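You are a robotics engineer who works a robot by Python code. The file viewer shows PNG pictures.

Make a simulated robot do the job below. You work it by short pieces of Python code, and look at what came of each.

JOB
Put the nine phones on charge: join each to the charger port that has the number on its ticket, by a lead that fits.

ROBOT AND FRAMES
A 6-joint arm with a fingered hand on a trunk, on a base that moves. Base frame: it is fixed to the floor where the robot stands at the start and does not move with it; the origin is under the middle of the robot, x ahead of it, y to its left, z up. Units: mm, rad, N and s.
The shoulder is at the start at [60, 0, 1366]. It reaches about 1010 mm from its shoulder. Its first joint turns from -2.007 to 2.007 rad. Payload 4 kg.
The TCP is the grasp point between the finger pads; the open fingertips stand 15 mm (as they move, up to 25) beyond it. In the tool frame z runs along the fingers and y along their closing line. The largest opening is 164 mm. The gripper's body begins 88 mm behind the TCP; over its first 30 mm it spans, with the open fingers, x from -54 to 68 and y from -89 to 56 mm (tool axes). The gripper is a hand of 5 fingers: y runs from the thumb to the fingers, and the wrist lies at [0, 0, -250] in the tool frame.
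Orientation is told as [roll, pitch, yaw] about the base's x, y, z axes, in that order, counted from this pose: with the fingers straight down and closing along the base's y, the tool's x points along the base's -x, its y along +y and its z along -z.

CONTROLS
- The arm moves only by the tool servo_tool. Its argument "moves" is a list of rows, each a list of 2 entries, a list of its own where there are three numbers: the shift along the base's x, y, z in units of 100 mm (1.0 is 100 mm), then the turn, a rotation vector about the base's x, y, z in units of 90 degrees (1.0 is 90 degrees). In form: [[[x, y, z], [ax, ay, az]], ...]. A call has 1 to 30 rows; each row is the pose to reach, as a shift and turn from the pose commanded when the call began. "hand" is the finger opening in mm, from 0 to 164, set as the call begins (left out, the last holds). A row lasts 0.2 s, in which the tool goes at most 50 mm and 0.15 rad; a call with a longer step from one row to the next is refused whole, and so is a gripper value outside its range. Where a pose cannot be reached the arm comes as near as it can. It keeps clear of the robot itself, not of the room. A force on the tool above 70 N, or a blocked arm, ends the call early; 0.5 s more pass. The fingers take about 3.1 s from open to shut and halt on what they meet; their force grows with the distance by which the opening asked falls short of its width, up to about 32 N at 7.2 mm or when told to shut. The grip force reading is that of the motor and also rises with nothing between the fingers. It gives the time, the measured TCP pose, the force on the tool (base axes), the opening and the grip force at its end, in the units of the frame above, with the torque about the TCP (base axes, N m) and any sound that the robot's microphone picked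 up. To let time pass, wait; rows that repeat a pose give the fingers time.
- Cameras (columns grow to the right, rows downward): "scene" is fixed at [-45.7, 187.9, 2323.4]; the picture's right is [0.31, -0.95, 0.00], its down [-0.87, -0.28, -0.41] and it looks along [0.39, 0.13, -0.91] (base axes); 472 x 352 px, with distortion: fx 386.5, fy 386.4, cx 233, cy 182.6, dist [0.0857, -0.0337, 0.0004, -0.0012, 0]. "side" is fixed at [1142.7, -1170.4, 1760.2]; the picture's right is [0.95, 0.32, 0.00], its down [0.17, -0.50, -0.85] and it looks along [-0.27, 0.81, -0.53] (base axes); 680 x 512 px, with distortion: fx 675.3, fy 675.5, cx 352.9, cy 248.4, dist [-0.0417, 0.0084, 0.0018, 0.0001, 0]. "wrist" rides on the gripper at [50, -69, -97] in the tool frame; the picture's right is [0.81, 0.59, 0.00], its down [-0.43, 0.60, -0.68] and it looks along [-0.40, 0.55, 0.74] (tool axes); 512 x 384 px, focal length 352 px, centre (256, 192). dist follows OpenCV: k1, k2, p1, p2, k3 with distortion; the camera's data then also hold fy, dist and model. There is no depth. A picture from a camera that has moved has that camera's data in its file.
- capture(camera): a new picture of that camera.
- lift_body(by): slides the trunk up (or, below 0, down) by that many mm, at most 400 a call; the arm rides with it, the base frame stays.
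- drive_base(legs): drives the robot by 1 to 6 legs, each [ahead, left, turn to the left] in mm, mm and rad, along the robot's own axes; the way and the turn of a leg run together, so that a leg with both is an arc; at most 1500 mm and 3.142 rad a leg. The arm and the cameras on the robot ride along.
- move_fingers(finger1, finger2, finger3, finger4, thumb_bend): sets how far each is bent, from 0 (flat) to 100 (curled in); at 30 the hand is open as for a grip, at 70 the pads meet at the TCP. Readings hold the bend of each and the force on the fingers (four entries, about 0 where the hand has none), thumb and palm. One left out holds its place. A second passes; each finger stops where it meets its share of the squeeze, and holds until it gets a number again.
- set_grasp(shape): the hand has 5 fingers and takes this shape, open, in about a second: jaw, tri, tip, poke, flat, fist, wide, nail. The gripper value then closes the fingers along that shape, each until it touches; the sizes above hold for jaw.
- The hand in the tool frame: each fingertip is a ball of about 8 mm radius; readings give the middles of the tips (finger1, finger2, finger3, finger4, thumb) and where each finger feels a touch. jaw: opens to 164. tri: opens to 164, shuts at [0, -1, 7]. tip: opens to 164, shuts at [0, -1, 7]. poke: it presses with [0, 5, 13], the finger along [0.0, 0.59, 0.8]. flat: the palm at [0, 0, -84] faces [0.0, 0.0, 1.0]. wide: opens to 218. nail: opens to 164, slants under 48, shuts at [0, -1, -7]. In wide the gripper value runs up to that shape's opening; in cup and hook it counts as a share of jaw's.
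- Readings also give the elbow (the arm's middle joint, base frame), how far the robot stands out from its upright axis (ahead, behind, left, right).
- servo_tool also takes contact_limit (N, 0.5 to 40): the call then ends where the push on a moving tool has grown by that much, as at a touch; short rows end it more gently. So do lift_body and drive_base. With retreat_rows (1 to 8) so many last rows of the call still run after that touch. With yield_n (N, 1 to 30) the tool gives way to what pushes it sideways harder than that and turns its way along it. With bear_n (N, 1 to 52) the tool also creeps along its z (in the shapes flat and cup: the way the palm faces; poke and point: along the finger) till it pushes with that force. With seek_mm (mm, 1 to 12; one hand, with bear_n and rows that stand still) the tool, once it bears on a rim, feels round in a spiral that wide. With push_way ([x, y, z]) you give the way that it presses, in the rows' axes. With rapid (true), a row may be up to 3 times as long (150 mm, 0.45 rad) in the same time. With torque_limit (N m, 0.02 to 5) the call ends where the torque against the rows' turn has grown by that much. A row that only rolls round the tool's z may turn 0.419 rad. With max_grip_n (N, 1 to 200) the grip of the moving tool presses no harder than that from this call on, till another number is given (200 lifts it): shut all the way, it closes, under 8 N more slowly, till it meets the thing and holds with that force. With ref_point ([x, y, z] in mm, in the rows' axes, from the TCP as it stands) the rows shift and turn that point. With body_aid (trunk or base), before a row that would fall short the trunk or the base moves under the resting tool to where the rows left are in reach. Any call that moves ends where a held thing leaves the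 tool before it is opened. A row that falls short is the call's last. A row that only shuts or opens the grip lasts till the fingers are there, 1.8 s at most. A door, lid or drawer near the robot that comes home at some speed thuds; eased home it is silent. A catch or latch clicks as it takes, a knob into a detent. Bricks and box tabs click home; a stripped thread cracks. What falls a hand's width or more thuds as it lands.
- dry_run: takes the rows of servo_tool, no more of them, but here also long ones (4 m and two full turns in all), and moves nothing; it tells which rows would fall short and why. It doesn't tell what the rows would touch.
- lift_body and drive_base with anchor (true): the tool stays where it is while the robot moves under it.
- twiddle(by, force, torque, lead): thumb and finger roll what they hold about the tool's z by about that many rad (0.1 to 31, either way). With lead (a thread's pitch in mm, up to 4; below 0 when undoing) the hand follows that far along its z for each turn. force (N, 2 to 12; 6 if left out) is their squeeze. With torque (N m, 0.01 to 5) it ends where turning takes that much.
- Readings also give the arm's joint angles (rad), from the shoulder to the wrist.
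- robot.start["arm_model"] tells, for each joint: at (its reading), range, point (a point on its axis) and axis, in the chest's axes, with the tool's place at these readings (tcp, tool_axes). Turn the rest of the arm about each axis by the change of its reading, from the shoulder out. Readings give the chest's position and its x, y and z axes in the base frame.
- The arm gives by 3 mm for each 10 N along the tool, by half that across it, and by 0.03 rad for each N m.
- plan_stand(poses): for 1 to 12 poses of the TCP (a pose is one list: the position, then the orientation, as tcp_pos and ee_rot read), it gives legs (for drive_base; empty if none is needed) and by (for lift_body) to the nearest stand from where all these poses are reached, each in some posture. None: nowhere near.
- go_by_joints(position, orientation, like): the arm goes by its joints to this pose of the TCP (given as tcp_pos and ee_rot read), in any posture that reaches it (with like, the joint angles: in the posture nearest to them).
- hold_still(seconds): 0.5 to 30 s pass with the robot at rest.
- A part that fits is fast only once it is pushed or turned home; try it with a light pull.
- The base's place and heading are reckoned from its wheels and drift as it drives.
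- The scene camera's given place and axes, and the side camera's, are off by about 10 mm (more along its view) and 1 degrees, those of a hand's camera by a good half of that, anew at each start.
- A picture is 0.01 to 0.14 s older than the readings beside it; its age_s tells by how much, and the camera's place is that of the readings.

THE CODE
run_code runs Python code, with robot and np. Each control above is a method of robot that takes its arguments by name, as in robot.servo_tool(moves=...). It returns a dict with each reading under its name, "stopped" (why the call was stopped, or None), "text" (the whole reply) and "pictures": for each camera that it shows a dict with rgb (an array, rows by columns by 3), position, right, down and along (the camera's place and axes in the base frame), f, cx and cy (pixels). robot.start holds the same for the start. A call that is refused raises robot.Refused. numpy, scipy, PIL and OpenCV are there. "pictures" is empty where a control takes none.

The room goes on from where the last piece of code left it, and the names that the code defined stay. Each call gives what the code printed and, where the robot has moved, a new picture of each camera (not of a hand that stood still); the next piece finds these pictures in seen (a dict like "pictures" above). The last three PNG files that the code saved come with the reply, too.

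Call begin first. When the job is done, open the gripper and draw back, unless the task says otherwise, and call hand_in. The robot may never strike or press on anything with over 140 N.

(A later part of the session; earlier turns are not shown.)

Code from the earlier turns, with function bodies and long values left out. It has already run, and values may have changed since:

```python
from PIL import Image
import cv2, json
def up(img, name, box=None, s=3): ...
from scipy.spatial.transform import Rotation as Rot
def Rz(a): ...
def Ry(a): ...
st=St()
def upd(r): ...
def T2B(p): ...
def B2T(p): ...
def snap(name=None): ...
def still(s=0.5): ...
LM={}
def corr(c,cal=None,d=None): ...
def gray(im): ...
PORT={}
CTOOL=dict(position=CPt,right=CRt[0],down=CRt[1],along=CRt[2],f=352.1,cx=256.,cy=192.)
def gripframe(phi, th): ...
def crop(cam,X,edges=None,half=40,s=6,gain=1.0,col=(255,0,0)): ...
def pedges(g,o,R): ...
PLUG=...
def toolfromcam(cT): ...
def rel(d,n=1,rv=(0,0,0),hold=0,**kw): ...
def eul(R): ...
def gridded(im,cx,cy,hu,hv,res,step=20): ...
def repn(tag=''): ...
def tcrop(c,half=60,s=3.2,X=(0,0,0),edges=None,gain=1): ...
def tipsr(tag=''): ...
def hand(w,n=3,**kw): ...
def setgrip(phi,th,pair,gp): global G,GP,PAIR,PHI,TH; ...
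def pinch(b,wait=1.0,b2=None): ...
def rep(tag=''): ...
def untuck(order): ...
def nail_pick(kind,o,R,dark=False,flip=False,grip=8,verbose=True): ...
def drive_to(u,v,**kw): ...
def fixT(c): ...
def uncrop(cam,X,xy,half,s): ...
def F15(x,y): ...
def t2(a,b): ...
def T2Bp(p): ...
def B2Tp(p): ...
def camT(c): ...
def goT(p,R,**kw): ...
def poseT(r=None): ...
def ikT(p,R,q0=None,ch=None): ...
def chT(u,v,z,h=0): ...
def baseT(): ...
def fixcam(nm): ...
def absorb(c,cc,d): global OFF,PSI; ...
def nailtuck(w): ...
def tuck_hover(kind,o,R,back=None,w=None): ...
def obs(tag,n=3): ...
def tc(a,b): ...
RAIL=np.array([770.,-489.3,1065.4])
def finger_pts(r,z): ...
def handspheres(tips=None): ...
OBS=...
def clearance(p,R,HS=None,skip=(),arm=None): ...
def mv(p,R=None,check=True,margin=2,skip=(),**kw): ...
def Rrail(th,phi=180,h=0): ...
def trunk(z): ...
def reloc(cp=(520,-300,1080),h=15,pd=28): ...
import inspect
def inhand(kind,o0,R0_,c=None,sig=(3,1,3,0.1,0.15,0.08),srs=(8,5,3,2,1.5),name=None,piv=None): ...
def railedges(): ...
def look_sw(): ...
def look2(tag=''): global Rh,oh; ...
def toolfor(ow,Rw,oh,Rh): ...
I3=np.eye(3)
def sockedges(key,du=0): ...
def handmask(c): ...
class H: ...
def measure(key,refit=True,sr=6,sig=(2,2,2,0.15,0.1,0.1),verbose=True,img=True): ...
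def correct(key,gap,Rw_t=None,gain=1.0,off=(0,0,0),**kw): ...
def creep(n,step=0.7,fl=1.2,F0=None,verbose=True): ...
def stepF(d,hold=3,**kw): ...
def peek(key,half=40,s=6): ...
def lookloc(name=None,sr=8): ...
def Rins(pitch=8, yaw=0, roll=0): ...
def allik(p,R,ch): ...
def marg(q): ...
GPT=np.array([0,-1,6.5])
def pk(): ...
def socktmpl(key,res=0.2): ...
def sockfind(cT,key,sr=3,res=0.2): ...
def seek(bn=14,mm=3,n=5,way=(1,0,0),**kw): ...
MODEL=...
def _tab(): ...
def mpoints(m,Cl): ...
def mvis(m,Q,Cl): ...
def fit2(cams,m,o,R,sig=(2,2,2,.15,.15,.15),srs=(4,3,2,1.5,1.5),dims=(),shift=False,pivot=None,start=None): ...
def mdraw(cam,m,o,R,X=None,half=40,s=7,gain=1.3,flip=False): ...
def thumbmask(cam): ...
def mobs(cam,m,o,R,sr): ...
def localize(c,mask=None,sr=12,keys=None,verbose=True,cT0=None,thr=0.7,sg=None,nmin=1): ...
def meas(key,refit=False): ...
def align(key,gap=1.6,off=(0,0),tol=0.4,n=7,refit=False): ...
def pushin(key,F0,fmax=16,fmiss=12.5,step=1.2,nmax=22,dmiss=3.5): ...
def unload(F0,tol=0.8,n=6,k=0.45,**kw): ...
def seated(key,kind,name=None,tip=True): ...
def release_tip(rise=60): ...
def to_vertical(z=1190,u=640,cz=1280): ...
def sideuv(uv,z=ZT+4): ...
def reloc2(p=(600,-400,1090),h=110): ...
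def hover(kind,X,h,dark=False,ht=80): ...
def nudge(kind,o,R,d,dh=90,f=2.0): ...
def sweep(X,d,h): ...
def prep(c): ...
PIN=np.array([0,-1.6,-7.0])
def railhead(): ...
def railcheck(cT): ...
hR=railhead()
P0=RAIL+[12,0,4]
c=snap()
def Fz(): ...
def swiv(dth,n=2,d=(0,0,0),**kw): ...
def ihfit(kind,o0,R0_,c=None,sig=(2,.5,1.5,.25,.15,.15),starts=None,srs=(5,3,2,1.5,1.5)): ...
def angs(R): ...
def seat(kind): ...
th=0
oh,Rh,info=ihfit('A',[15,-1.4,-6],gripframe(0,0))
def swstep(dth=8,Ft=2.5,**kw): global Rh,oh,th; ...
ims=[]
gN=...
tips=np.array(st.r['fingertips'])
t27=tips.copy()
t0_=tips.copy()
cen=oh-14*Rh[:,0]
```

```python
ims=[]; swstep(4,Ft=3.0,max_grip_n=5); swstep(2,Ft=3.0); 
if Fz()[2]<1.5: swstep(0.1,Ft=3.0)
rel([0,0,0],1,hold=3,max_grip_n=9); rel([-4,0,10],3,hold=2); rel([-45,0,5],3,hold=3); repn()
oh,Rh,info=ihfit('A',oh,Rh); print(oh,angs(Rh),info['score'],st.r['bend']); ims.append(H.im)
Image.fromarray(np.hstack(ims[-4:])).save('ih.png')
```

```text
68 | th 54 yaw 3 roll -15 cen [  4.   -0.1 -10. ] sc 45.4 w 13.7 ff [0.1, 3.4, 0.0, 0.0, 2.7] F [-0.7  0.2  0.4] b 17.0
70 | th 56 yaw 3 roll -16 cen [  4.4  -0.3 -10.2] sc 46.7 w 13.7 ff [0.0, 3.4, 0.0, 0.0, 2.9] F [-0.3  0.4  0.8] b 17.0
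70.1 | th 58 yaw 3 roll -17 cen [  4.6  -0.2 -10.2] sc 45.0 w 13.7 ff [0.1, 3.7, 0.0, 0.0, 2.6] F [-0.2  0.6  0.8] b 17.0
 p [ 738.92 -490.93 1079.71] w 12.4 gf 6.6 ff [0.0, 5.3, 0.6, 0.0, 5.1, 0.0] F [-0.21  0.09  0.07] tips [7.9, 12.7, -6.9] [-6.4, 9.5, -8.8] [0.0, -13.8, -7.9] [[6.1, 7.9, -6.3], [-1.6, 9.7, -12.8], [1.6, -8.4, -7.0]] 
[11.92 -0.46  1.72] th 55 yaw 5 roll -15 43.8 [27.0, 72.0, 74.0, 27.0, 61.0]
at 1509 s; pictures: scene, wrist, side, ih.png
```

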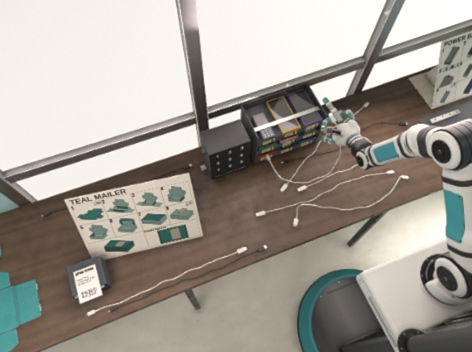

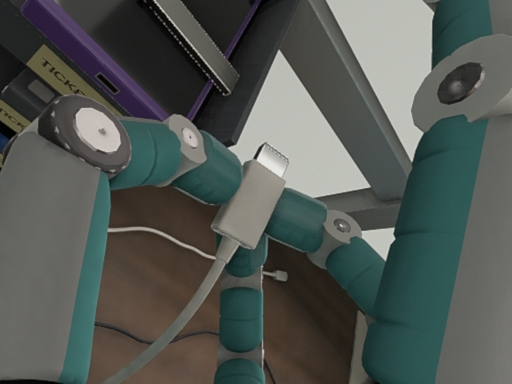

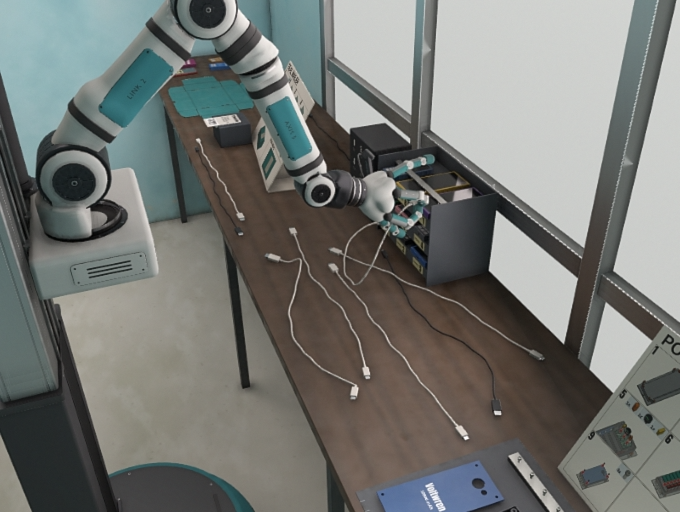

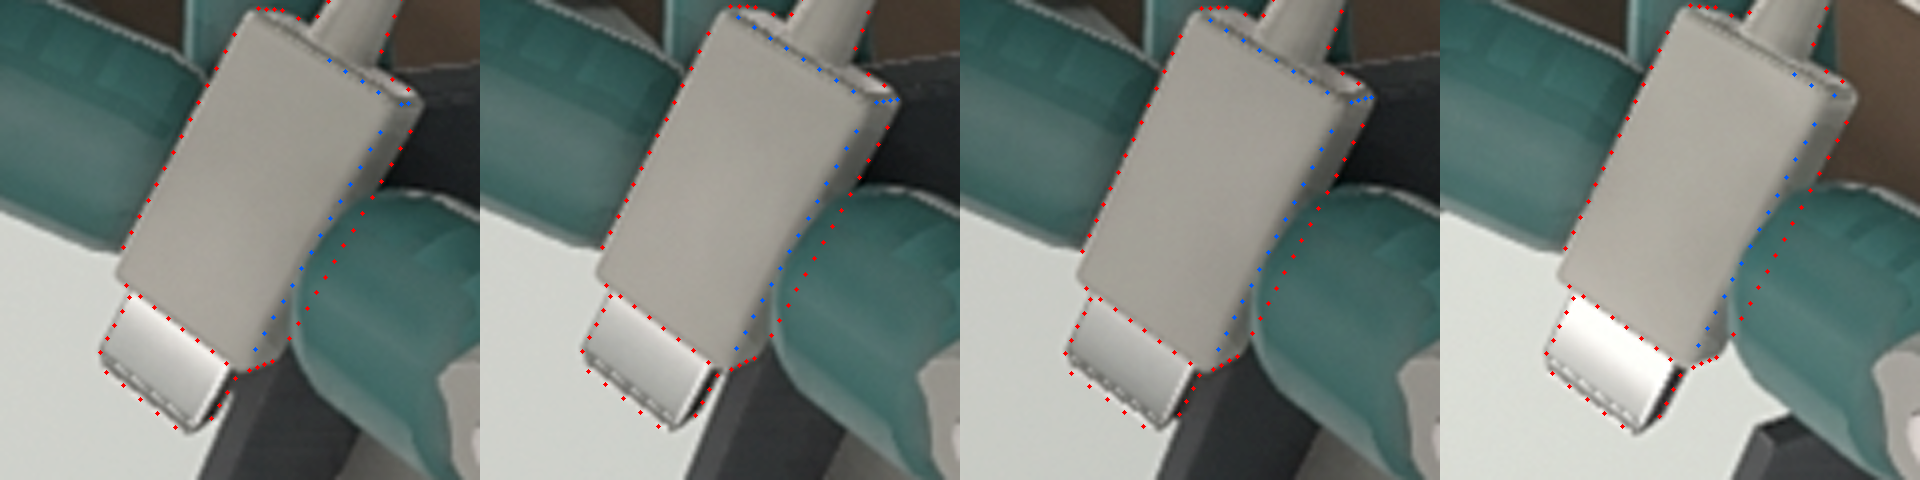

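```python
rel([0,0,0],1,hold=3,max_grip_n=12)
oh,Rh,info=ihfit('A',oh,Rh); print(oh,angs(Rh),info['score'],st.r['finger forces'])
p,R=toolfor(PORT['p1']-[9+20,0,0],I3,oh,Rh)
mv([705,-400,1100],R); mv([705,p[1],1090],R); mv(p+[-15,0,15],R); mv(p+[0,0,6],R); still(0.7); repn()
def measure(key,refit=True,sr=6,verbose=True,img=True,sig=(1.5,.3,.5,.05,.06,.06)):
    c=snap(); cT0=corr(c); m=handmask(c)
    if H.d is not None:
        cT0=dict(cT0); cT0['position']=cT0['position']+H.d[:3]
    cc,d=localize(c,mask=m,sr=sr,cT0=cT0,verbose=verbose); cT=cc or cT0; g=MODEL[H.kind]; H.loc=cc is not None
    if cc is not None: H.d=(np.zeros(6) if H.d is None else H.d)+0.5*d
    if refit:
        o2,R2,info=ihfit(H.kind,H.o,H.R,c,sig=sig,srs=(3,2,1.5,1.5))
        if verbose: print('  ih',o2,angs(R2),info['n'],info['score'])
        if info['score']>12: H.o,H.R=o2,R2
    pt,Rt=toolfromcam(cT); ow=pt+Rt@H.o; Rw=Rt@H.R; tip=ow+Rw[:,0]*g['l']
    if verbose: print('  tip-socket',tip-PORT[key],'eul',eul(Rw))
    H.c=c; H.cT=cT; H.tip=tip; H.Rw=Rw; H.Rt=Rt; H.pt=pt
    if img:
        a=crop(cT,PORT[key]-[5,0,0],None,50,6,2.0); b_=crop(cT,PORT[key]-[5,0,0],sockedges(key)+pedges(g,ow,Rw),50,6,2.0); H.im=np.hstack([a,b_])[::-1,::-1]
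    return tip-PORT[key],Rw
H.o,H.R,H.d=oh,Rh,None; measure('p1',sr=8); Image.fromarray(H.im).save('ih.png')
```

```text
[11.96 -0.42  1.48] th 55 yaw 4 roll -15 43.7 [0.1, 7.5, 1.1, 0.1, 7.3, 0.0]
 p [ 731.55  -33.99 1009.81] w 11.4 gf 11.9 ff [0.1, 10.7, 1.2, 0.0, 10.2, 0.0] F [-0.13  0.36 -0.31] tips [7.9, 12.5, -8.2] [-6.3, 8.0, -8.9] [0.3, -12.2, -8.1] [[6.7, 7.7, -6.8], [0.2, 6.1, -12.1], [2.6, -7.4, -6.2]] 
  loc ['p1', 'pd1', 'p2', 'pd4'] rms 0.35 d [ 0.29 -0.46 -1.26] [-0.    0.02  0.04]
  ih [12.52 -0.58  1.59] th 55 yaw 5 roll -17 66 34.2
  tip-socket [-19.33  -2.18   3.46] eul [-1.52 -0.54  0.48]
at 1517 s; pictures: scene, wrist, side, ih.png
```

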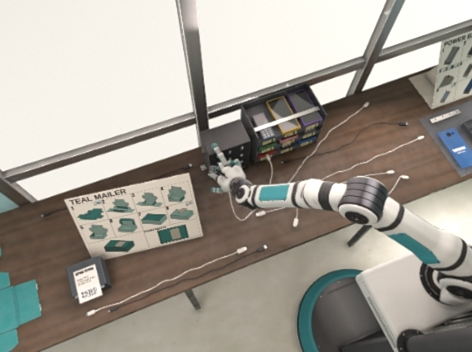

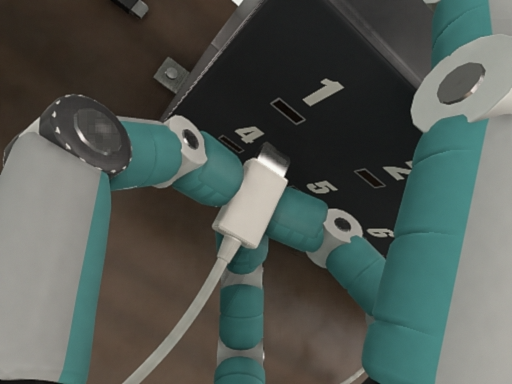

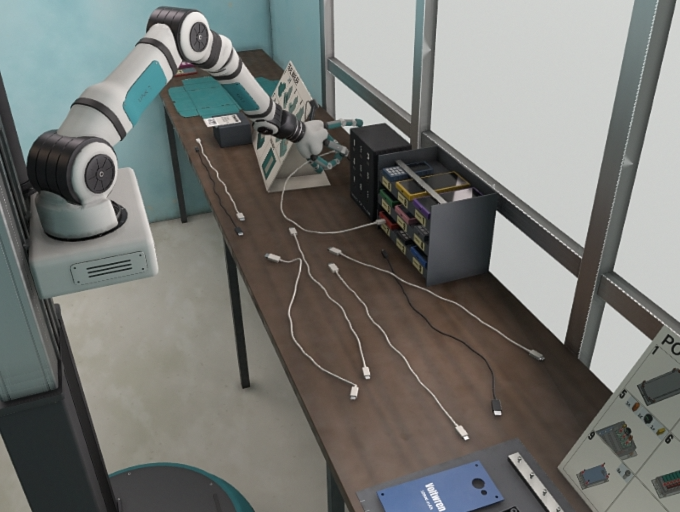

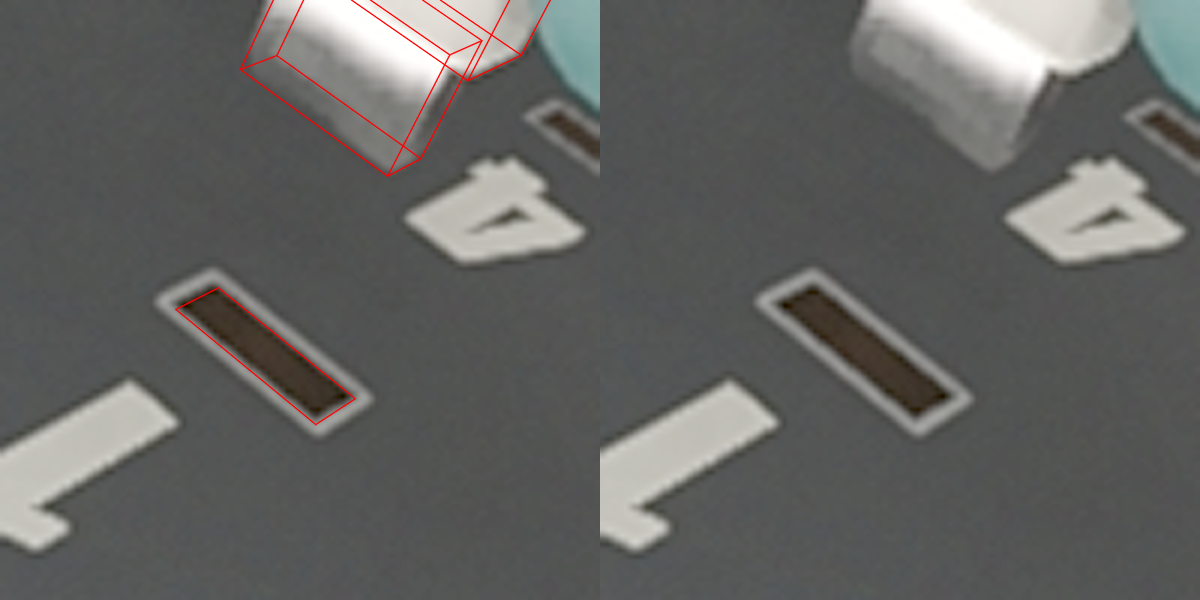

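```python
def meas(key,refit=False):
    e,Rw_=measure(key,refit=refit,sr=4,verbose=False,img=False); return e
def push1(key,F0,fmax=11,step=1.2,nmax=16,dgoal=None):
    m=MODEL[H.kind]; dgoal=dgoal or m['l']-1.5; F=Fz()-F0; log=[]; H.ims=[]
    for i in range(nmax):
        rel([step,np.clip(0.2*F[1],-.5,.5)*(abs(F[1])>.6),np.clip(0.2*F[2],-.6,.6)*(abs(F[2])>.6)],1,hold=3); F=Fz()-F0
        m['nonose']=1; e,Rw_=measure(key,sr=4,verbose=False,img=False,sig=(1.5,.15,.15,.03,.05,.05)); m['nonose']=0; a=eul(Rw_)
        log.append(f'{e[0]:.1f},{e[1]:.1f},{e[2]:.1f}|{a[0]:.0f},{a[1]:.0f},{a[2]:.0f}|{F[0]:.1f},{F[1]:.1f},{F[2]:.1f}'); H.ims.append(crop(H.cT,PORT[key]-[5,0,0],None,40,5,2.0)[::-1,::-1])
        if F[0]<-fmax or e[0]>dgoal: break
    print('   push','  '.join(log)); return e,F
correct('p1',5,contact_limit=3); still(0.5); measure('p1',sr=4); correct('p1',3,gain=0.7); e=align('p1',refit=True); still(0.5); F0=Fz(); print(F0,eul(H.Rw))
e,F=push1('p1',F0,fmax=7); Image.fromarray(np.hstack(H.ims[:1]+H.ims[-3:])).save('ih.png'); repn()
```

```text
loc ['p1', 'pd1'] rms 0.41 d [-0.08  0.19 -0.14] [ 0.04 -0.01  0.  ]
  ih [12.74 -0.42  1.46] th 55 yaw 5 roll -17 69 32.8
  tip-socket [-5.54 -0.37 -1.01] eul [ 0.04 -0.31 -0.78]
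   align [[-3.4, 0.1, 0.4], [-1.5, -0.3, -0.1]]
[-0.28 -0.03  0.  ] [-0.04 -1.7   0.5 ]
   push -0.4,0.2,1.3|0,-2,1|0.3,0.1,-0.0  -0.2,0.9,0.3|1,0,2|0.4,-0.0,-0.6  1.7,-0.3,-0.8|2,1,1|-0.4,0.4,-1.3  1.8,0.1,-0.0|2,1,1|-2.2,-0.1,-1.3  2.5,-0.0,-0.4|2,-0,1|-3.3,0.1,-1.2  2.8,-0.1,-0.6|2,0,1|-4.3,-0.0,-1.3  2.8,-0.2,-0.2|1,-1,-1|-6.6,-1.3,-1.1  3.8,-0.3,0.0|1,-2,-1|-6.9,0.3,-1.0  4.5,-0.5,-0.6|1,-2,-1|-8.3,-0.1,-1.2
 p [ 757.49  -31.17 1005.41] w 12.2 gf 11.4 ff [0.0, 13.1, 0.8, 0.1, 11.5, 0.1] F [-8.62 -0.17 -1.24] tips [6.9, 12.7, -8.8] [-7.0, 8.6, -10.0] [0.3, -12.2, -8.1] [[5.8, 7.9, -7.9], [0.0, 6.7, -11.9], [2.0, -7.0, -6.6]]
at 1530 s; pictures: scene, wrist, side, ih.png
```

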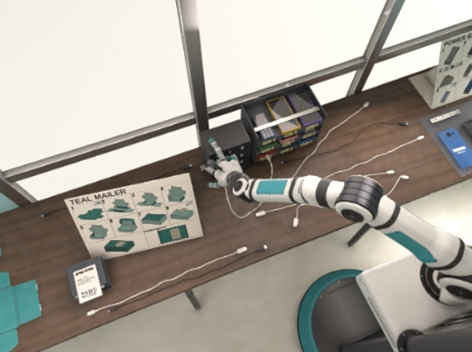

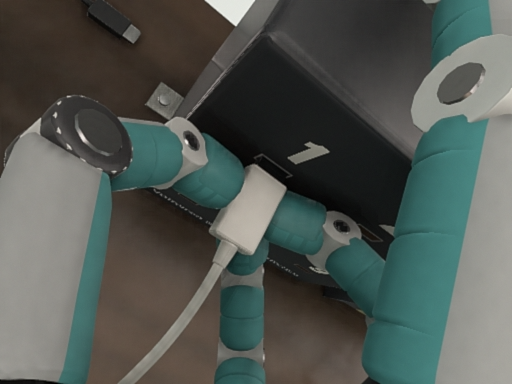

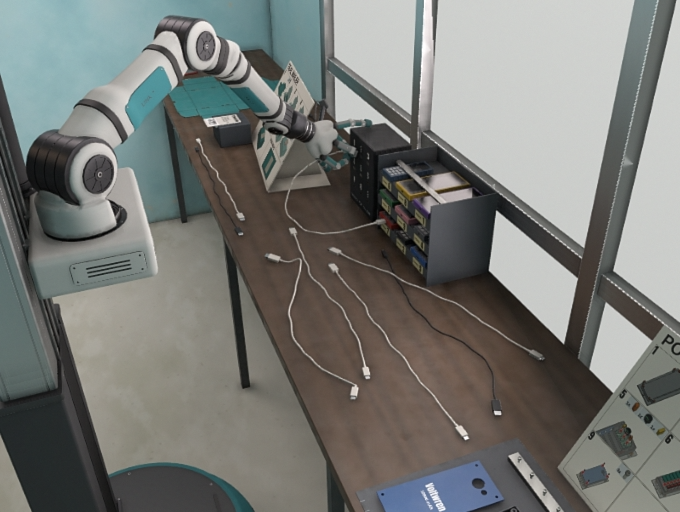

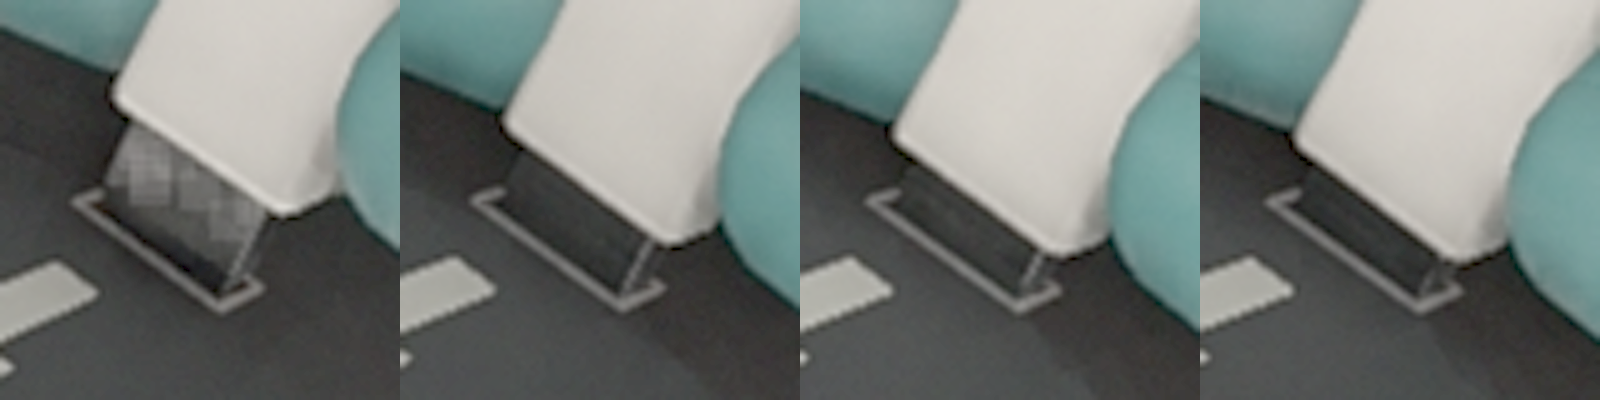

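```python
e,F=push1('p1',F0,fmax=12.5,dgoal=7.5,nmax=5); print(unload(F0,tol=1.0))
rel([-1.5,0,0],1,hold=3); print('pull',Fz()-F0); unload(F0,tol=0.8)
def release_nail(kind):
    w=PLUG[kind]['w']; hand(round(w+6),6); hand(round(w+16),5); p,R=poseT(); rel(-R[:,2]*8,2,hold=1,hand=44); rel(-R[:,2]*25+[0,0,10],3,hold=3,hand=70,contact_limit=3)
    if st.r['stopped']: print('release',st.r['stopped'])
    still(0.6)
release_nail('A'); e1,R1=seated('p1','A',tip=False); Image.fromarray(H.sim).save('ih.png')
```

```text
push 4.6,-0.6,-0.7|1,-2,-2|-8.7,-1.5,-0.6  4.8,-0.6,-0.9|1,-2,-1|-9.3,-0.6,-0.7  5.1,-0.6,-0.5|1,-2,-2|-10.9,-0.5,-0.8  5.4,-0.5,-0.4|1,-3,-2|-11.8,-0.9,-0.8  8.3,-0.8,-0.6|1,-3,-1|-10.0,-0.4,-0.3
[ 0.01 -1.38 -1.02]
pull [ 3.08 -1.09 -0.56]
  seated p1 [-1.04 -0.5  -0.22] [ 0.  -2.3  2.6] 83 0.32 60.0
at 1550 s; pictures: scene, wrist, side, ih.png
```

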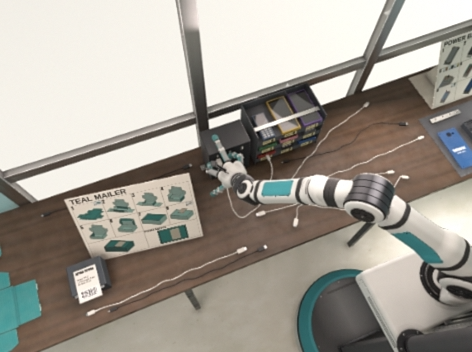

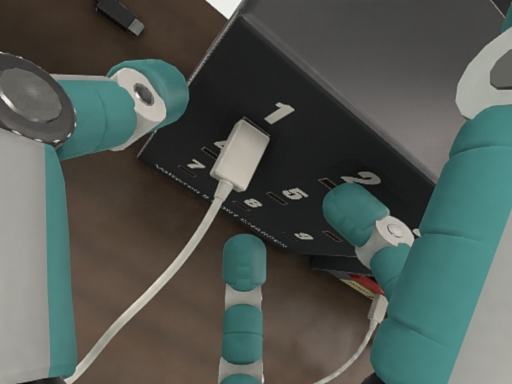

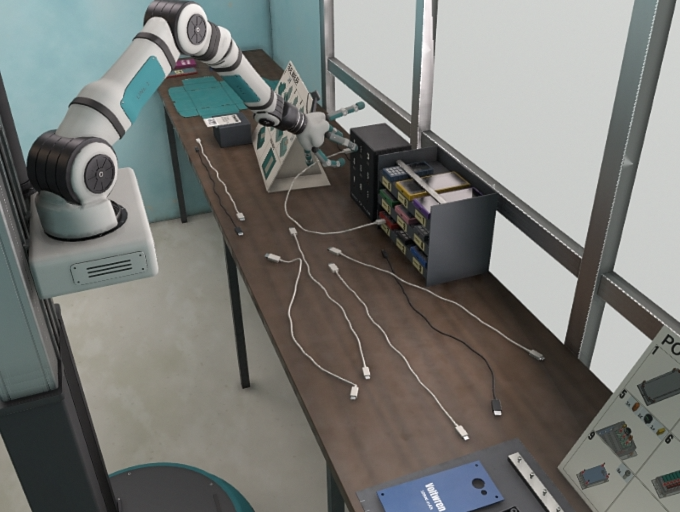

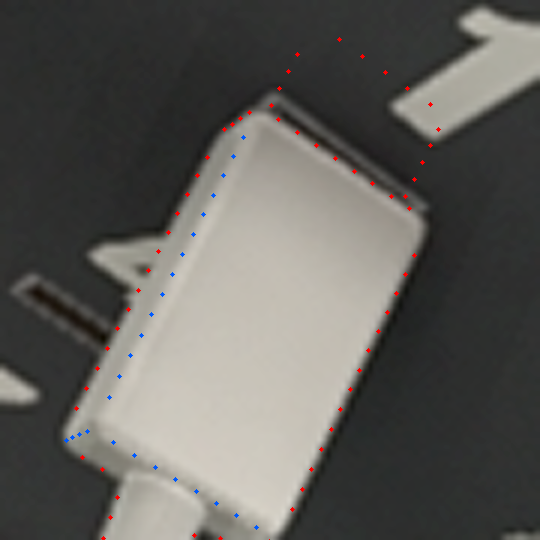

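```python
def regrasp(key,kind,e1,R1,prel=3,back=None,grip=22,cz=1110):
    m=MODEL[kind]; back=back or m['L']-9; o1=PORT[key]+e1; G=o1-back*R1[:,0]; a=eul(R1); Rg=Rins(a[1]+prel,a[2]*0.5); pg=G-Rg@GPT
    p,R=poseT(); mv([min(p[0],700),p[1],1115],R); upd(robot.set_grasp(shape='tip')); hand(52,3,max_grip_n=200)
    mv([690,pg[1],1125],Rins(25,0,-30)); trunk(cz); mv(pg+[-12,0,75],Rins(12)); still(0.6)
    c=snap(); cc,d=localize(c,mask=handmask(c),sr=12,verbose=False)
    if cc is not None: absorb(c,cc,d); H.d=np.r_[0,0,d[2]/2,0,0,0]
    else: H.d=np.zeros(6); print('no fix')
    mv(pg-H.d[:3]+[-3,0,26],Rg,contact_limit=3); still(0.5)
    if st.r['stopped']: raise RuntimeError(st.r['stopped'])
    e2,R2=seated(key,kind,tip=False); pt,Rt=toolfromcam(H.cT); im1=H.sim
    G=PORT[key]+e2-back*R2[:,0]; rel(G-Rt@GPT-pt,4,hold=2,contact_limit=3); still(0.5); H.F0=Fz(); hand(22,6)
    e2,R2=seated(key,kind,tip=True); pt,Rt=toolfromcam(H.cT); d=G-Rt@GPT-pt; print('  grip err',d.round(1),'F',H.F0)
    if np.abs(d).max()>1: rel(d,1,hold=3)
    rel([0,0,0],1,hold=8,hand=0,max_grip_n=5); unload(H.F0,n=3); rel([0,0,0],1,hold=5,max_grip_n=grip); unload(H.F0,n=3); repn('  gripped')
    e3,R3=seated(key,kind,tip=True); pt,Rt=toolfromcam(H.cT); H.kind=kind; H.o=Rt.T@(PORT[key]+e3-pt); H.R=Rt.T@R3; H.ref=H.cT['rgb']
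    print('  inhand',H.o.round(2),eul(H.R@Rins(0)).round(1)); H.im=np.hstack([im1,H.sim])
regrasp('p1','A',e1,R1,prel=5); Image.fromarray(H.im).save('ih.png'); print(st.r['joint angles'])
```

```text
Traceback (most recent call last):
  File "code143", line 18, in <module>
    regrasp('p1','A',e1,R1,prel=5); Image.fromarray(H.im).save('ih.png'); print(st.r['joint angles'])
    ~~~~~~~^^^^^^^^^^^^^^^^^^^^^^^
  File "code143", line 5, in regrasp
    mv([690,pg[1],1125],Rins(25,0,-30)); trunk(cz); mv(pg+[-12,0,75],Rins(12)); still(0.6)
    ~~^^^^^^^^^^^^^^^^^^^^^^^^^^^^^^^^^
  File "code80", line 41, in mv
    if cl[0]<min(margin,c0-1.5): raise RuntimeError(f'clearance {cl}')
                                 ^^^^^^^^^^^^^^^^^^^^^^^^^^^^^^^^^^^^^
RuntimeError: clearance (0.1, 'signtop', 'finger4.2')
at 1555 s; pictures: scene, wrist, side
```

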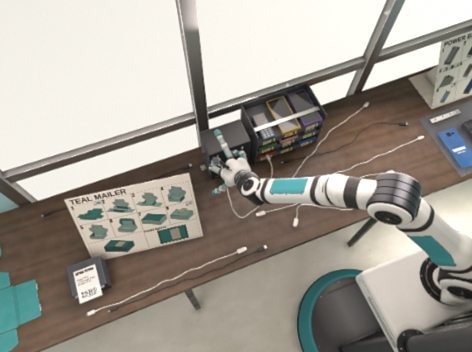

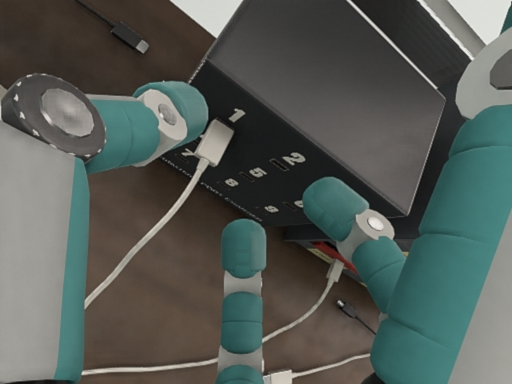

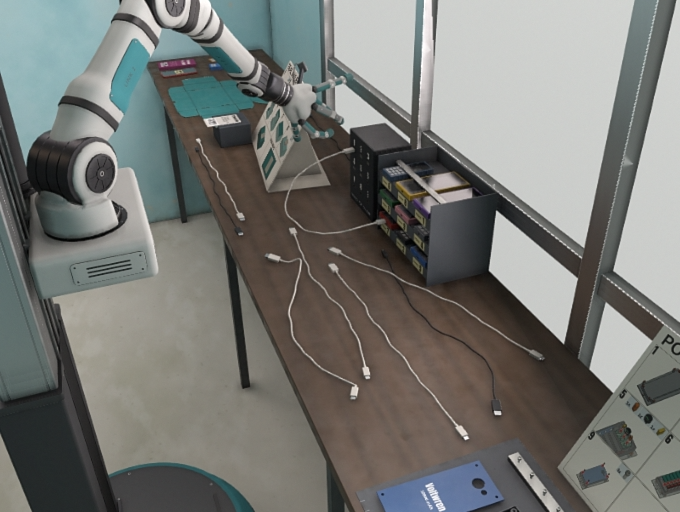

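```python
OBS['sign']=([585,90,800],[815,530,990]); OBS['signtop']=([650,90,800],[770,530,1120])
src=inspect.getsource(regrasp).replace("mv([690,pg[1],1125],Rins(25,0,-30)); trunk(cz); mv(pg+[-12,0,75],Rins(12))","mv([690,min(pg[1],-75),1130],R); mv([690,min(pg[1],-75),1125],Rins(20,0,-10)); trunk(cz); mv(pg+[-12,0,75],Rins(12))")
def defn(src):
    import linecache; fn=f'<gen{len(linecache.cache)}>'; linecache.cache[fn]=(len(src),None,src.splitlines(True),fn); exec(compile(src,fn,'exec'),globals())
defn(src)
regrasp('p1','A',e1,R1,prel=5); Image.fromarray(H.im).save('ih.png'); print(st.r['joint angles'])
```

```text
seated p1 [-1.34 -0.37  0.06] [ 0.1 -3.2  2.6] 83 0.34 57.4 
  seated p1 [-0.85 -0.43 -0.03] [-1.7 -3.2  1.4] 63 0.43 33.1 
  grip err [-0.6 -0.2 -1.1] F [-0.06  0.    0.01]
  gripped p [ 744.36  -37.21 1013.8 ] w 3.7 gf 21.5 ff [0.0, 13.5, 18.9, 0.1, 22.6, 0.0] F [-0.94  0.68  1.05] tips [6.1, 10.0, 6.9] [-5.1, 8.1, 7.7] [-0.5, -8.8, 6.2] [[5.5, 5.8, 6.3], [-4.4, 4.8, 6.2], [-0.2, -5.6, 6.6]] 
  seated p1 [-3.17 -1.05 -0.06] [-7.5  5.8  6.4] 33 0.53 13.1 
  inhand [-0.21 -1.46 23.03] [-2.2 -5.4 -7.8]
[-0.808, 0.909, 0.0, 1.478, 0.972, -1.025, 2.541]
at 1584 s; pictures: scene, wrist, side, ih.png
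```

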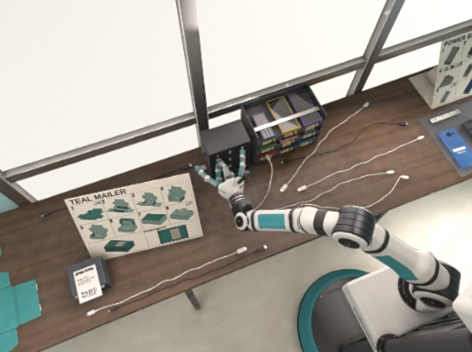

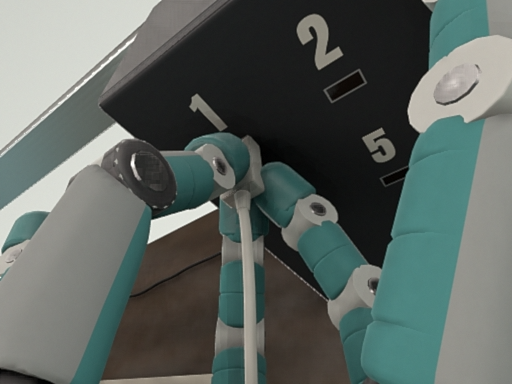

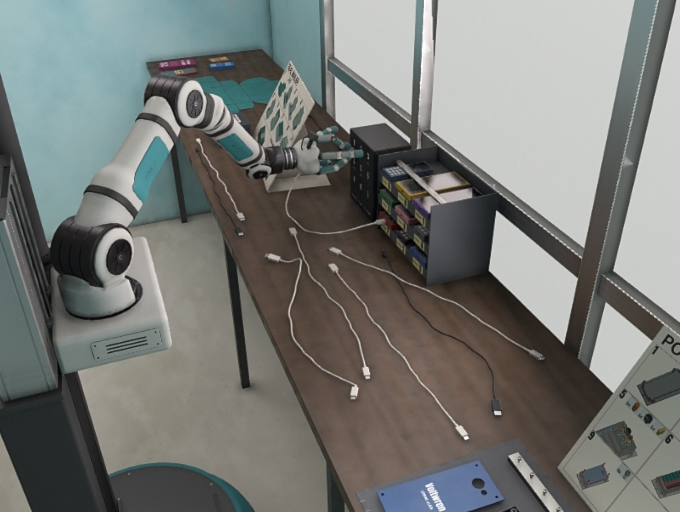

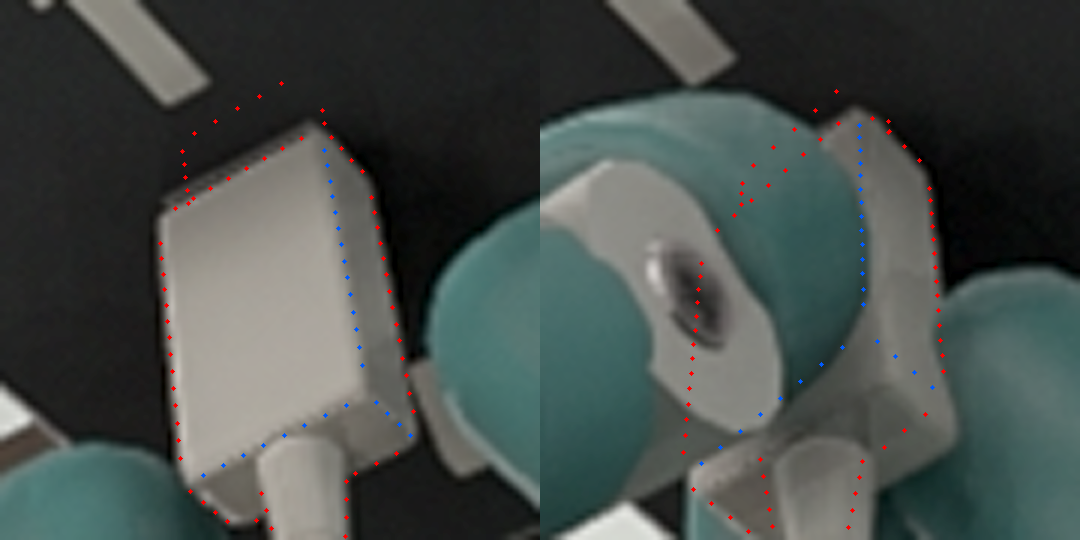

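```python
def seated(key,kind,tip=True,prior=None,c=None,verbose=True):
    c=c or snap(); cc,d=localize(c,mask=handmask(c),sr=4,verbose=False); cT=prep((cc or corr(c))|{'tipshape':tip}); m=MODEL[kind]|{'nonose':1}
    if prior is None: o0,R0_=PORT[key]-[1,0,0],Ry(np.radians(-2)); sig=(3,.25,.25,.05,.07,.07); starts=[[du,0,0,0,0,0] for du in(1.5,0,-1.5,-3)]
    else: o0,R0_=PORT[key]+prior[0],prior[1]; sig=(.7,.25,.25,.02,.04,.04); starts=[[0,0,0,0,a,b_] for a,b_ in((0,0),(.04,0),(-.04,0),(0,.04),(0,-.04))]
    o,R,_,info=max((fit2([cT],m,o0,R0_,sig=sig,pivot=[0,0,0],start=s_,srs=(3,2,1.5,1.5)) for s_ in starts),key=lambda r:r[3]['score'])
    if verbose: print('  seated',key,(o-PORT[key]).round(2),eul(R).round(1),info['n'],info['rms'],info['score'],'' if cc else 'NO LOC')
    H.sim=mdraw(cT,m,o,R,X=o-R[:,0]*14,half=45,s=6,gain=2.2 if H.dark else 1.3); H.cT=cT; H.score=info['score']
    return o-PORT[key],R
e3,R3=seated('p1','A',prior=(np.array([-1,-0.4,0]),Rot.from_euler('xyz',[0,-3,2],degrees=True).as_matrix())); Image.fromarray(H.sim).save('ih.png')
pt,Rt=toolfromcam(H.cT); H.o=Rt.T@(PORT['p1']+e3-pt); H.R=Rt.T@R3; print(H.o,eul(H.R@Rins(0)),eul(Rt@Rins(0).T))
```

```text
seated p1 [-1.26 -0.42 -0.21] [-3.1 -2.6  3.1] 54 0.61 26.0 
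[-0.8  -1.4  24.96] [ 5.58 -1.51 -3.11] [-0.04  2.92  1.29]
at 1584 s; pictures: ih.png
```

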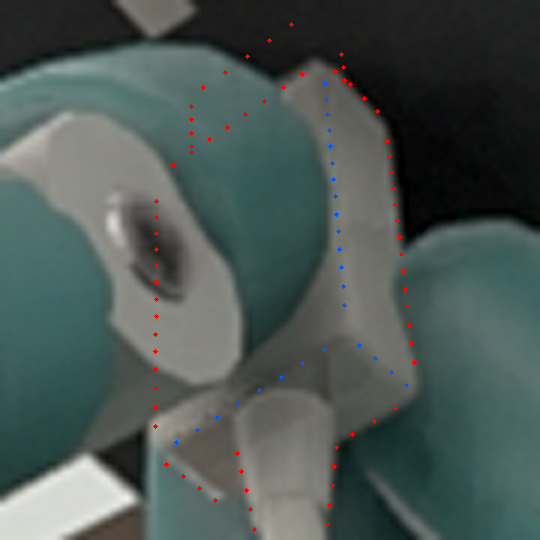

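```python
def setref(key,e3,R3):
    pt,Rt=toolfromcam(H.cT); a=eul(R3); R3t=Rot.from_euler('xyz',[0,a[1],a[2]],degrees=True).as_matrix()
    H.o=Rt.T@(PORT[key]+e3-pt); H.R=Rt.T@R3t; ct=prep(CTOOL|{'rgb':H.cT['rgb'],'tipshape':1})
    H.fo,H.fR,_,info=fit2([ct],MODEL[H.kind]|{'nonose':1},H.o,Rt.T@R3,sig=(.3,.2,.05,.02,.02,.02),srs=(2,1.5,1.5)); H.o0,H.R0,H.fo0,H.fR0=H.o.copy(),H.R.copy(),H.fo.copy(),H.fR.copy(); H.sc0=info['score']
def track(c=None,verbose=True):
    c=c or snap(); ct=prep(CTOOL|{'rgb':c['rgb'],'tipshape':1}); m=MODEL[H.kind]|{'nonose':1}; pv=[-(m['L']-9),0,0]
    o,R,_,info=max((fit2([ct],m,H.fo,H.fR,sig=(1.5,.3,.05,.015,.04,.04),srs=(3,2,1.5,1.5),pivot=pv,start=s_) for s_ in([0]*6,[-1.5,0,0,0,0,0],[0,0,0,0,.05,0],[0,0,0,0,-.04,0])),key=lambda r:r[3]['score'])
    if verbose: print('  track d',(H.fR0.T@(o-H.fo0)).round(2),eul(H.fR0.T@R).round(1),info['score'],'ref',H.sc0)
    if info['score']>0.55*H.sc0:
        H.fo,H.fR=o,R; D=R@H.fR0.T; H.R=D@H.R0; H.o=o+D@(H.o0-H.fo0)
    H.tim=mdraw(ct,m,o,R,X=o-R[:,0]*14,half=45,s=6,gain=2.2 if H.dark else 1.3)
def pullout(F0):
    F=Fz()-F0; log=[]; u0=poseT()[0][0]
    for i in range(16):
        rel([-1.8,np.clip(0.2*F[1],-.5,.5)*(abs(F[1])>.6),np.clip(0.2*F[2],-.6,.6)*(abs(F[2])>.6)],1,hold=3); F=Fz()-F0; log.append(round(float(F[0]),1))
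        if i>1 and F[0]<0.8 and u0-poseT()[0][0]>MODEL[H.kind]['l']-1: break
        if F[0]>20: raise RuntimeError('stuck')
    rel([-10,0,0],2,hold=3); print('  pull',log)
setref('p1',e3,R3); pullout(H.F0); track(); im1=H.tim
def goto_port(key,Rw,via=None):
    p,R=toolfor(PORT[key]-[MODEL[H.kind]['l']+18,0,0],Rw,H.o,H.R); p=p-H.d[:3]; p0=poseT()[0]
    mv([p[0]-12,p0[1],p0[2]],R); mv([p[0]-12,p[1],max(p0[2],p[2]+30)],R,contact_limit=4); mv(p+[0,0,5],R,contact_limit=4); still(0.5)
    if st.r['stopped']: print('  goto',st.r['stopped'])
    print('  q',st.r['joint angles'],'F',Fz().round(1)); measure(key,refit=False,sr=8)
Rw=Ry(np.radians(-0.5)); goto_port('p7',Rw); track(H.c); Image.fromarray(np.hstack([cv2.resize(im1,(600,600)),H.im[::-1,::-1]])).save('ih.png')
```

```text
pull [2.7, 6.3, 9.0, 2.0, 0.3]
  track d [ 0.06 -0.09 -0.27] [-0.3  0.8 -0.1] 26.1 ref 27.2
  q [-0.855, 1.103, 0.0, 1.412, 1.025, -1.126, 2.623] F [0.2 0.  0.4]
  loc ['pd7', 'pd8'] rms 0.03 d [-0.74  0.17  0.28] [-0.   -0.    0.01]
  tip-socket [-17.59  -1.14   5.72] eul [ 0.02 -0.26 -0.1 ]
  track d [ 0.25  0.19 -0.38] [ 0.4  1.1 -0. ] 25.4 ref 27.2
at 1599 s; pictures: scene, wrist, side, ih.png
```

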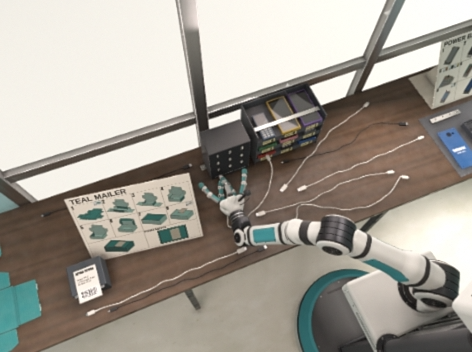

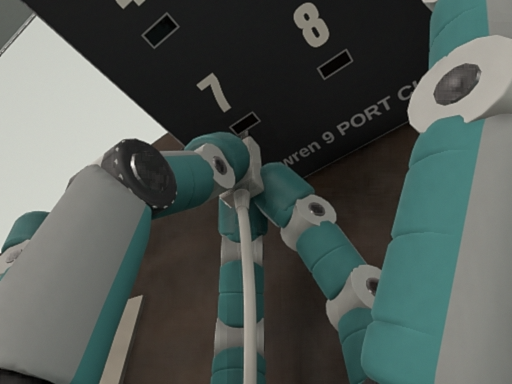

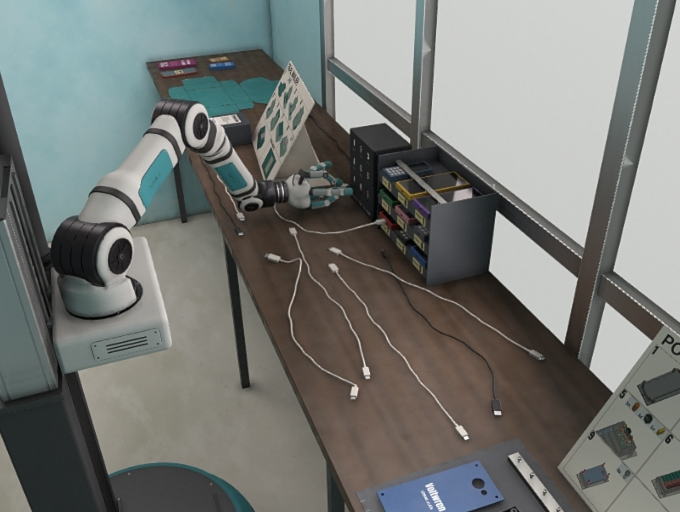

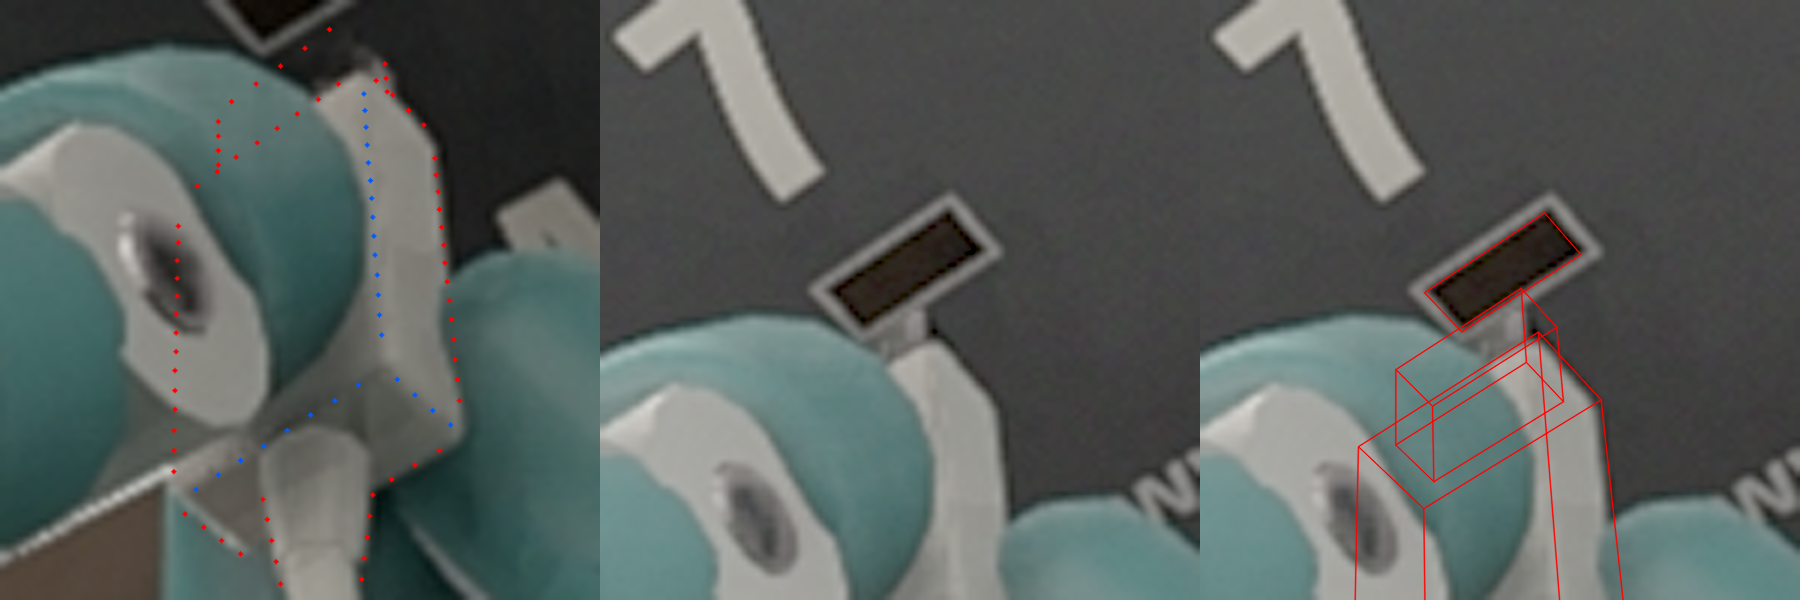

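```python
def synth(key):
    hw,hh=(8.4,4.8) if key[0]=='p' else ((3.2,3.2) if key in('t6','t4','t2') else (5.2,2.4))
    a,b_=np.meshgrid(np.arange(-hw,hw+1e-6,0.1),np.arange(-hh,hh+1e-6,0.1))
    if key in('t6','t4','t2'): r=np.hypot(a,b_); t=np.where(r<2.3,0,np.where(r<3.1,1,0.35))
    elif key[0]=='p': t=np.where((abs(a)<6.25)&(abs(b_)<2.45),0,np.where((abs(a)<7.1)&(abs(b_)<3.3),1,0.15))
    else: t=np.where((abs(a)<4.45)&(abs(b_)<1.55),0,1)
    t=cv2.GaussianBlur(t.astype(np.float32),(0,0),3.5)[::4,::4].copy(); return dict(X=PORT[key].copy(),hw=hw,hh=hh,tmpl=t.astype(gray(c['rgb']).dtype))
for k in PORT:
    if k[0]=='p': LM[k]=synth(k)
    else: LM['s'+k[1]]=synth(k)
measure('p7',refit=False,sr=4)
def insert2(key,Rw,off=(0,0),fmax=17):
    correct(key,6,Rw_t=Rw,contact_limit=4); still(0.5); track(verbose=False); meas(key); correct(key,3,Rw_t=Rw,gain=0.7); e=align(key,off=off); still(0.5); H.F1=Fz(); print('  F1',H.F1.round(1),'eul',eul(H.Rw).round(1))
    l=MODEL[H.kind]['l']; return pushin(key,H.F1,fmax=fmax,fmiss=14,dmiss=l*0.45,step=1.4)
e,F=insert2('p7',Rw); repn(); print(unload(H.F1,tol=1.2)); e4,R4=seated('p7','A'); Image.fromarray(H.sim).save('ih.png')
```

```text
loc ['p4', 'pd7', 'p8', 'pd8'] rms 0.27 d [-0.79  0.22  0.26] [-0.02 -0.02  0.  ]
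  tip-socket [-17.79  -0.75   5.7 ] eul [ 0.68  0.03 -0.06]
   align [[-3.7, 0.3, 0.5], [-0.9, 0.1, -0.5], [-1.2, 0.5, -0.0], [-1.9, 0.1, -0.6], [-2.5, -0.8, 0.3], [-0.7, 0.2, -0.6], [-1.4, -0.2, -0.1]]
  F1 [0.4 0.1 0.2] eul [ 0.2 -0.4  0.6]
   push 0.4,-0.4,0.5|-0.7,0.2,-0.1  1.2,-0.3,0.4|-1.3,-0.3,-0.5  1.9,-0.5,0.8|-2.7,0.1,-0.1  2.7,0.1,1.1|-3.5,-0.2,-0.3  3.6,0.4,1.1|-5.9,-0.7,0.0  3.9,0.2,1.0|-6.5,-0.2,0.2  4.8,0.1,0.8|-8.0,-0.1,0.8  5.4,0.3,1.1|-10.2,-0.1,-0.1  6.1,0.3,0.8|-12.0,-0.3,0.1  9.5,0.4,1.0|-8.9,-0.1,0.0  10.1,0.6,0.7|-10.0,-0.4,0.2  10.3,0.7,0.6|-13.1,-0.4,0.1  10.2,0.7,0.7|-13.2,-0.4,0.1  10.6,0.6,0.5|-16.9,-0.4,0.2  11.1,0.8,0.9|-19.6,-1.1,-0.2
 p [746.66 -36.   903.5 ] w 4.2 gf 22.6 ff [0.0, 19.2, 23.1, 0.0, 26.6, 0.1] F [-19.2   -1.02   0.04] tips [6.1, 10.0, 6.9] [-4.5, 7.9, 5.5] [-0.2, -8.5, 6.3] [[3.7, 4.9, 5.5], [-3.0, 4.8, 6.2], [-0.7, -4.2, 5.7]] 
[0.38 0.24 0.57]
  seated p7 [ 0.69 -0.02 -0.02] [-3.2 -0.3 -1.3] 50 0.64 23.4
at 1634 s; pictures: scene, wrist, side, ih.png
```

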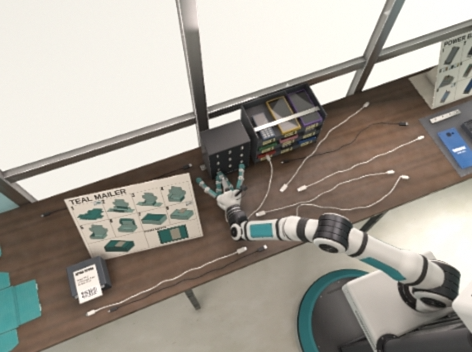

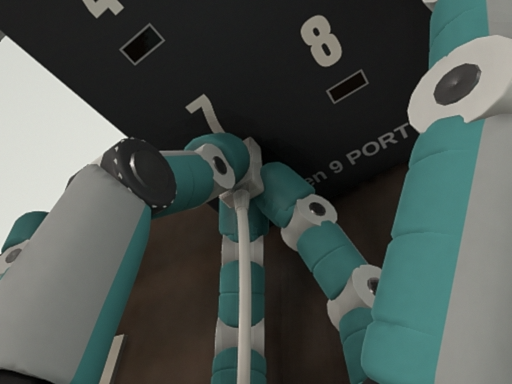

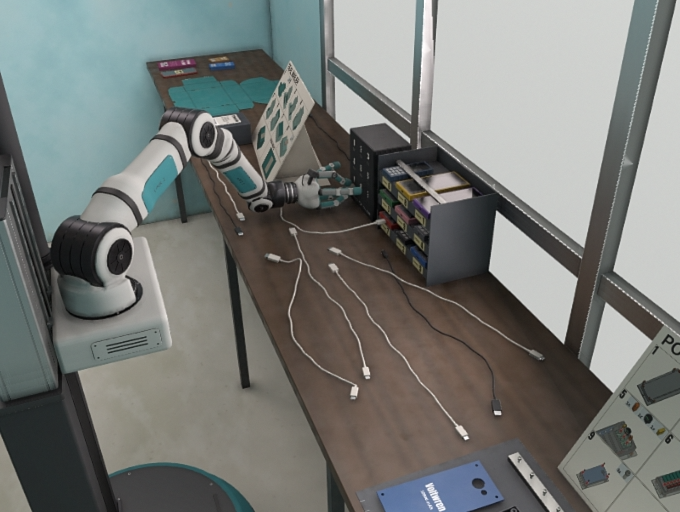

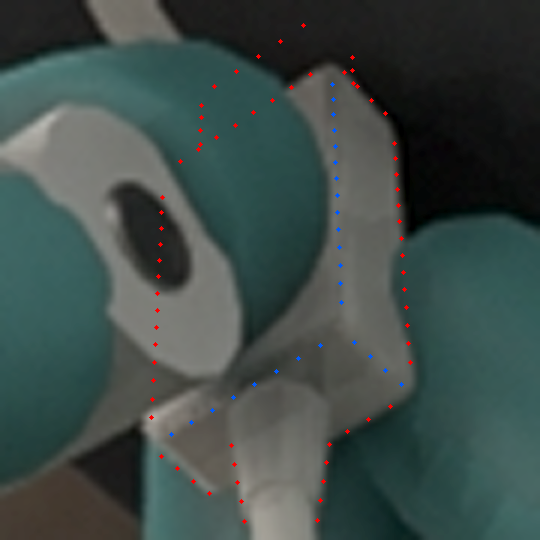

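```python
hand(22,6); release_tip(75); still(0.5); seated('p7','A',tip=False)
p,R=poseT(); mv([700,-90,1060],R); mv([660,-200,1130],Rins(20,0,-20)); still(0.5)
DONE={'t7':'L5','p7':'L5'}
def views(box=(200,160,620,480)):
    sc=fixcam('side'); up(sc['rgb'],'side.png',box=box,s=3); s2=fixcam('scene'); up(s2['rgb'],'scene.png',box=(150,70,450,280),s=4)
views()
```

```text
seated p7 [0.53 0.15 0.14] [ 1.  -1.4 -0.2] 51 0.37 35.3 
short 6.6 0.003
at 1646 s; pictures: scene, wrist, side, side.png, scene.png
```

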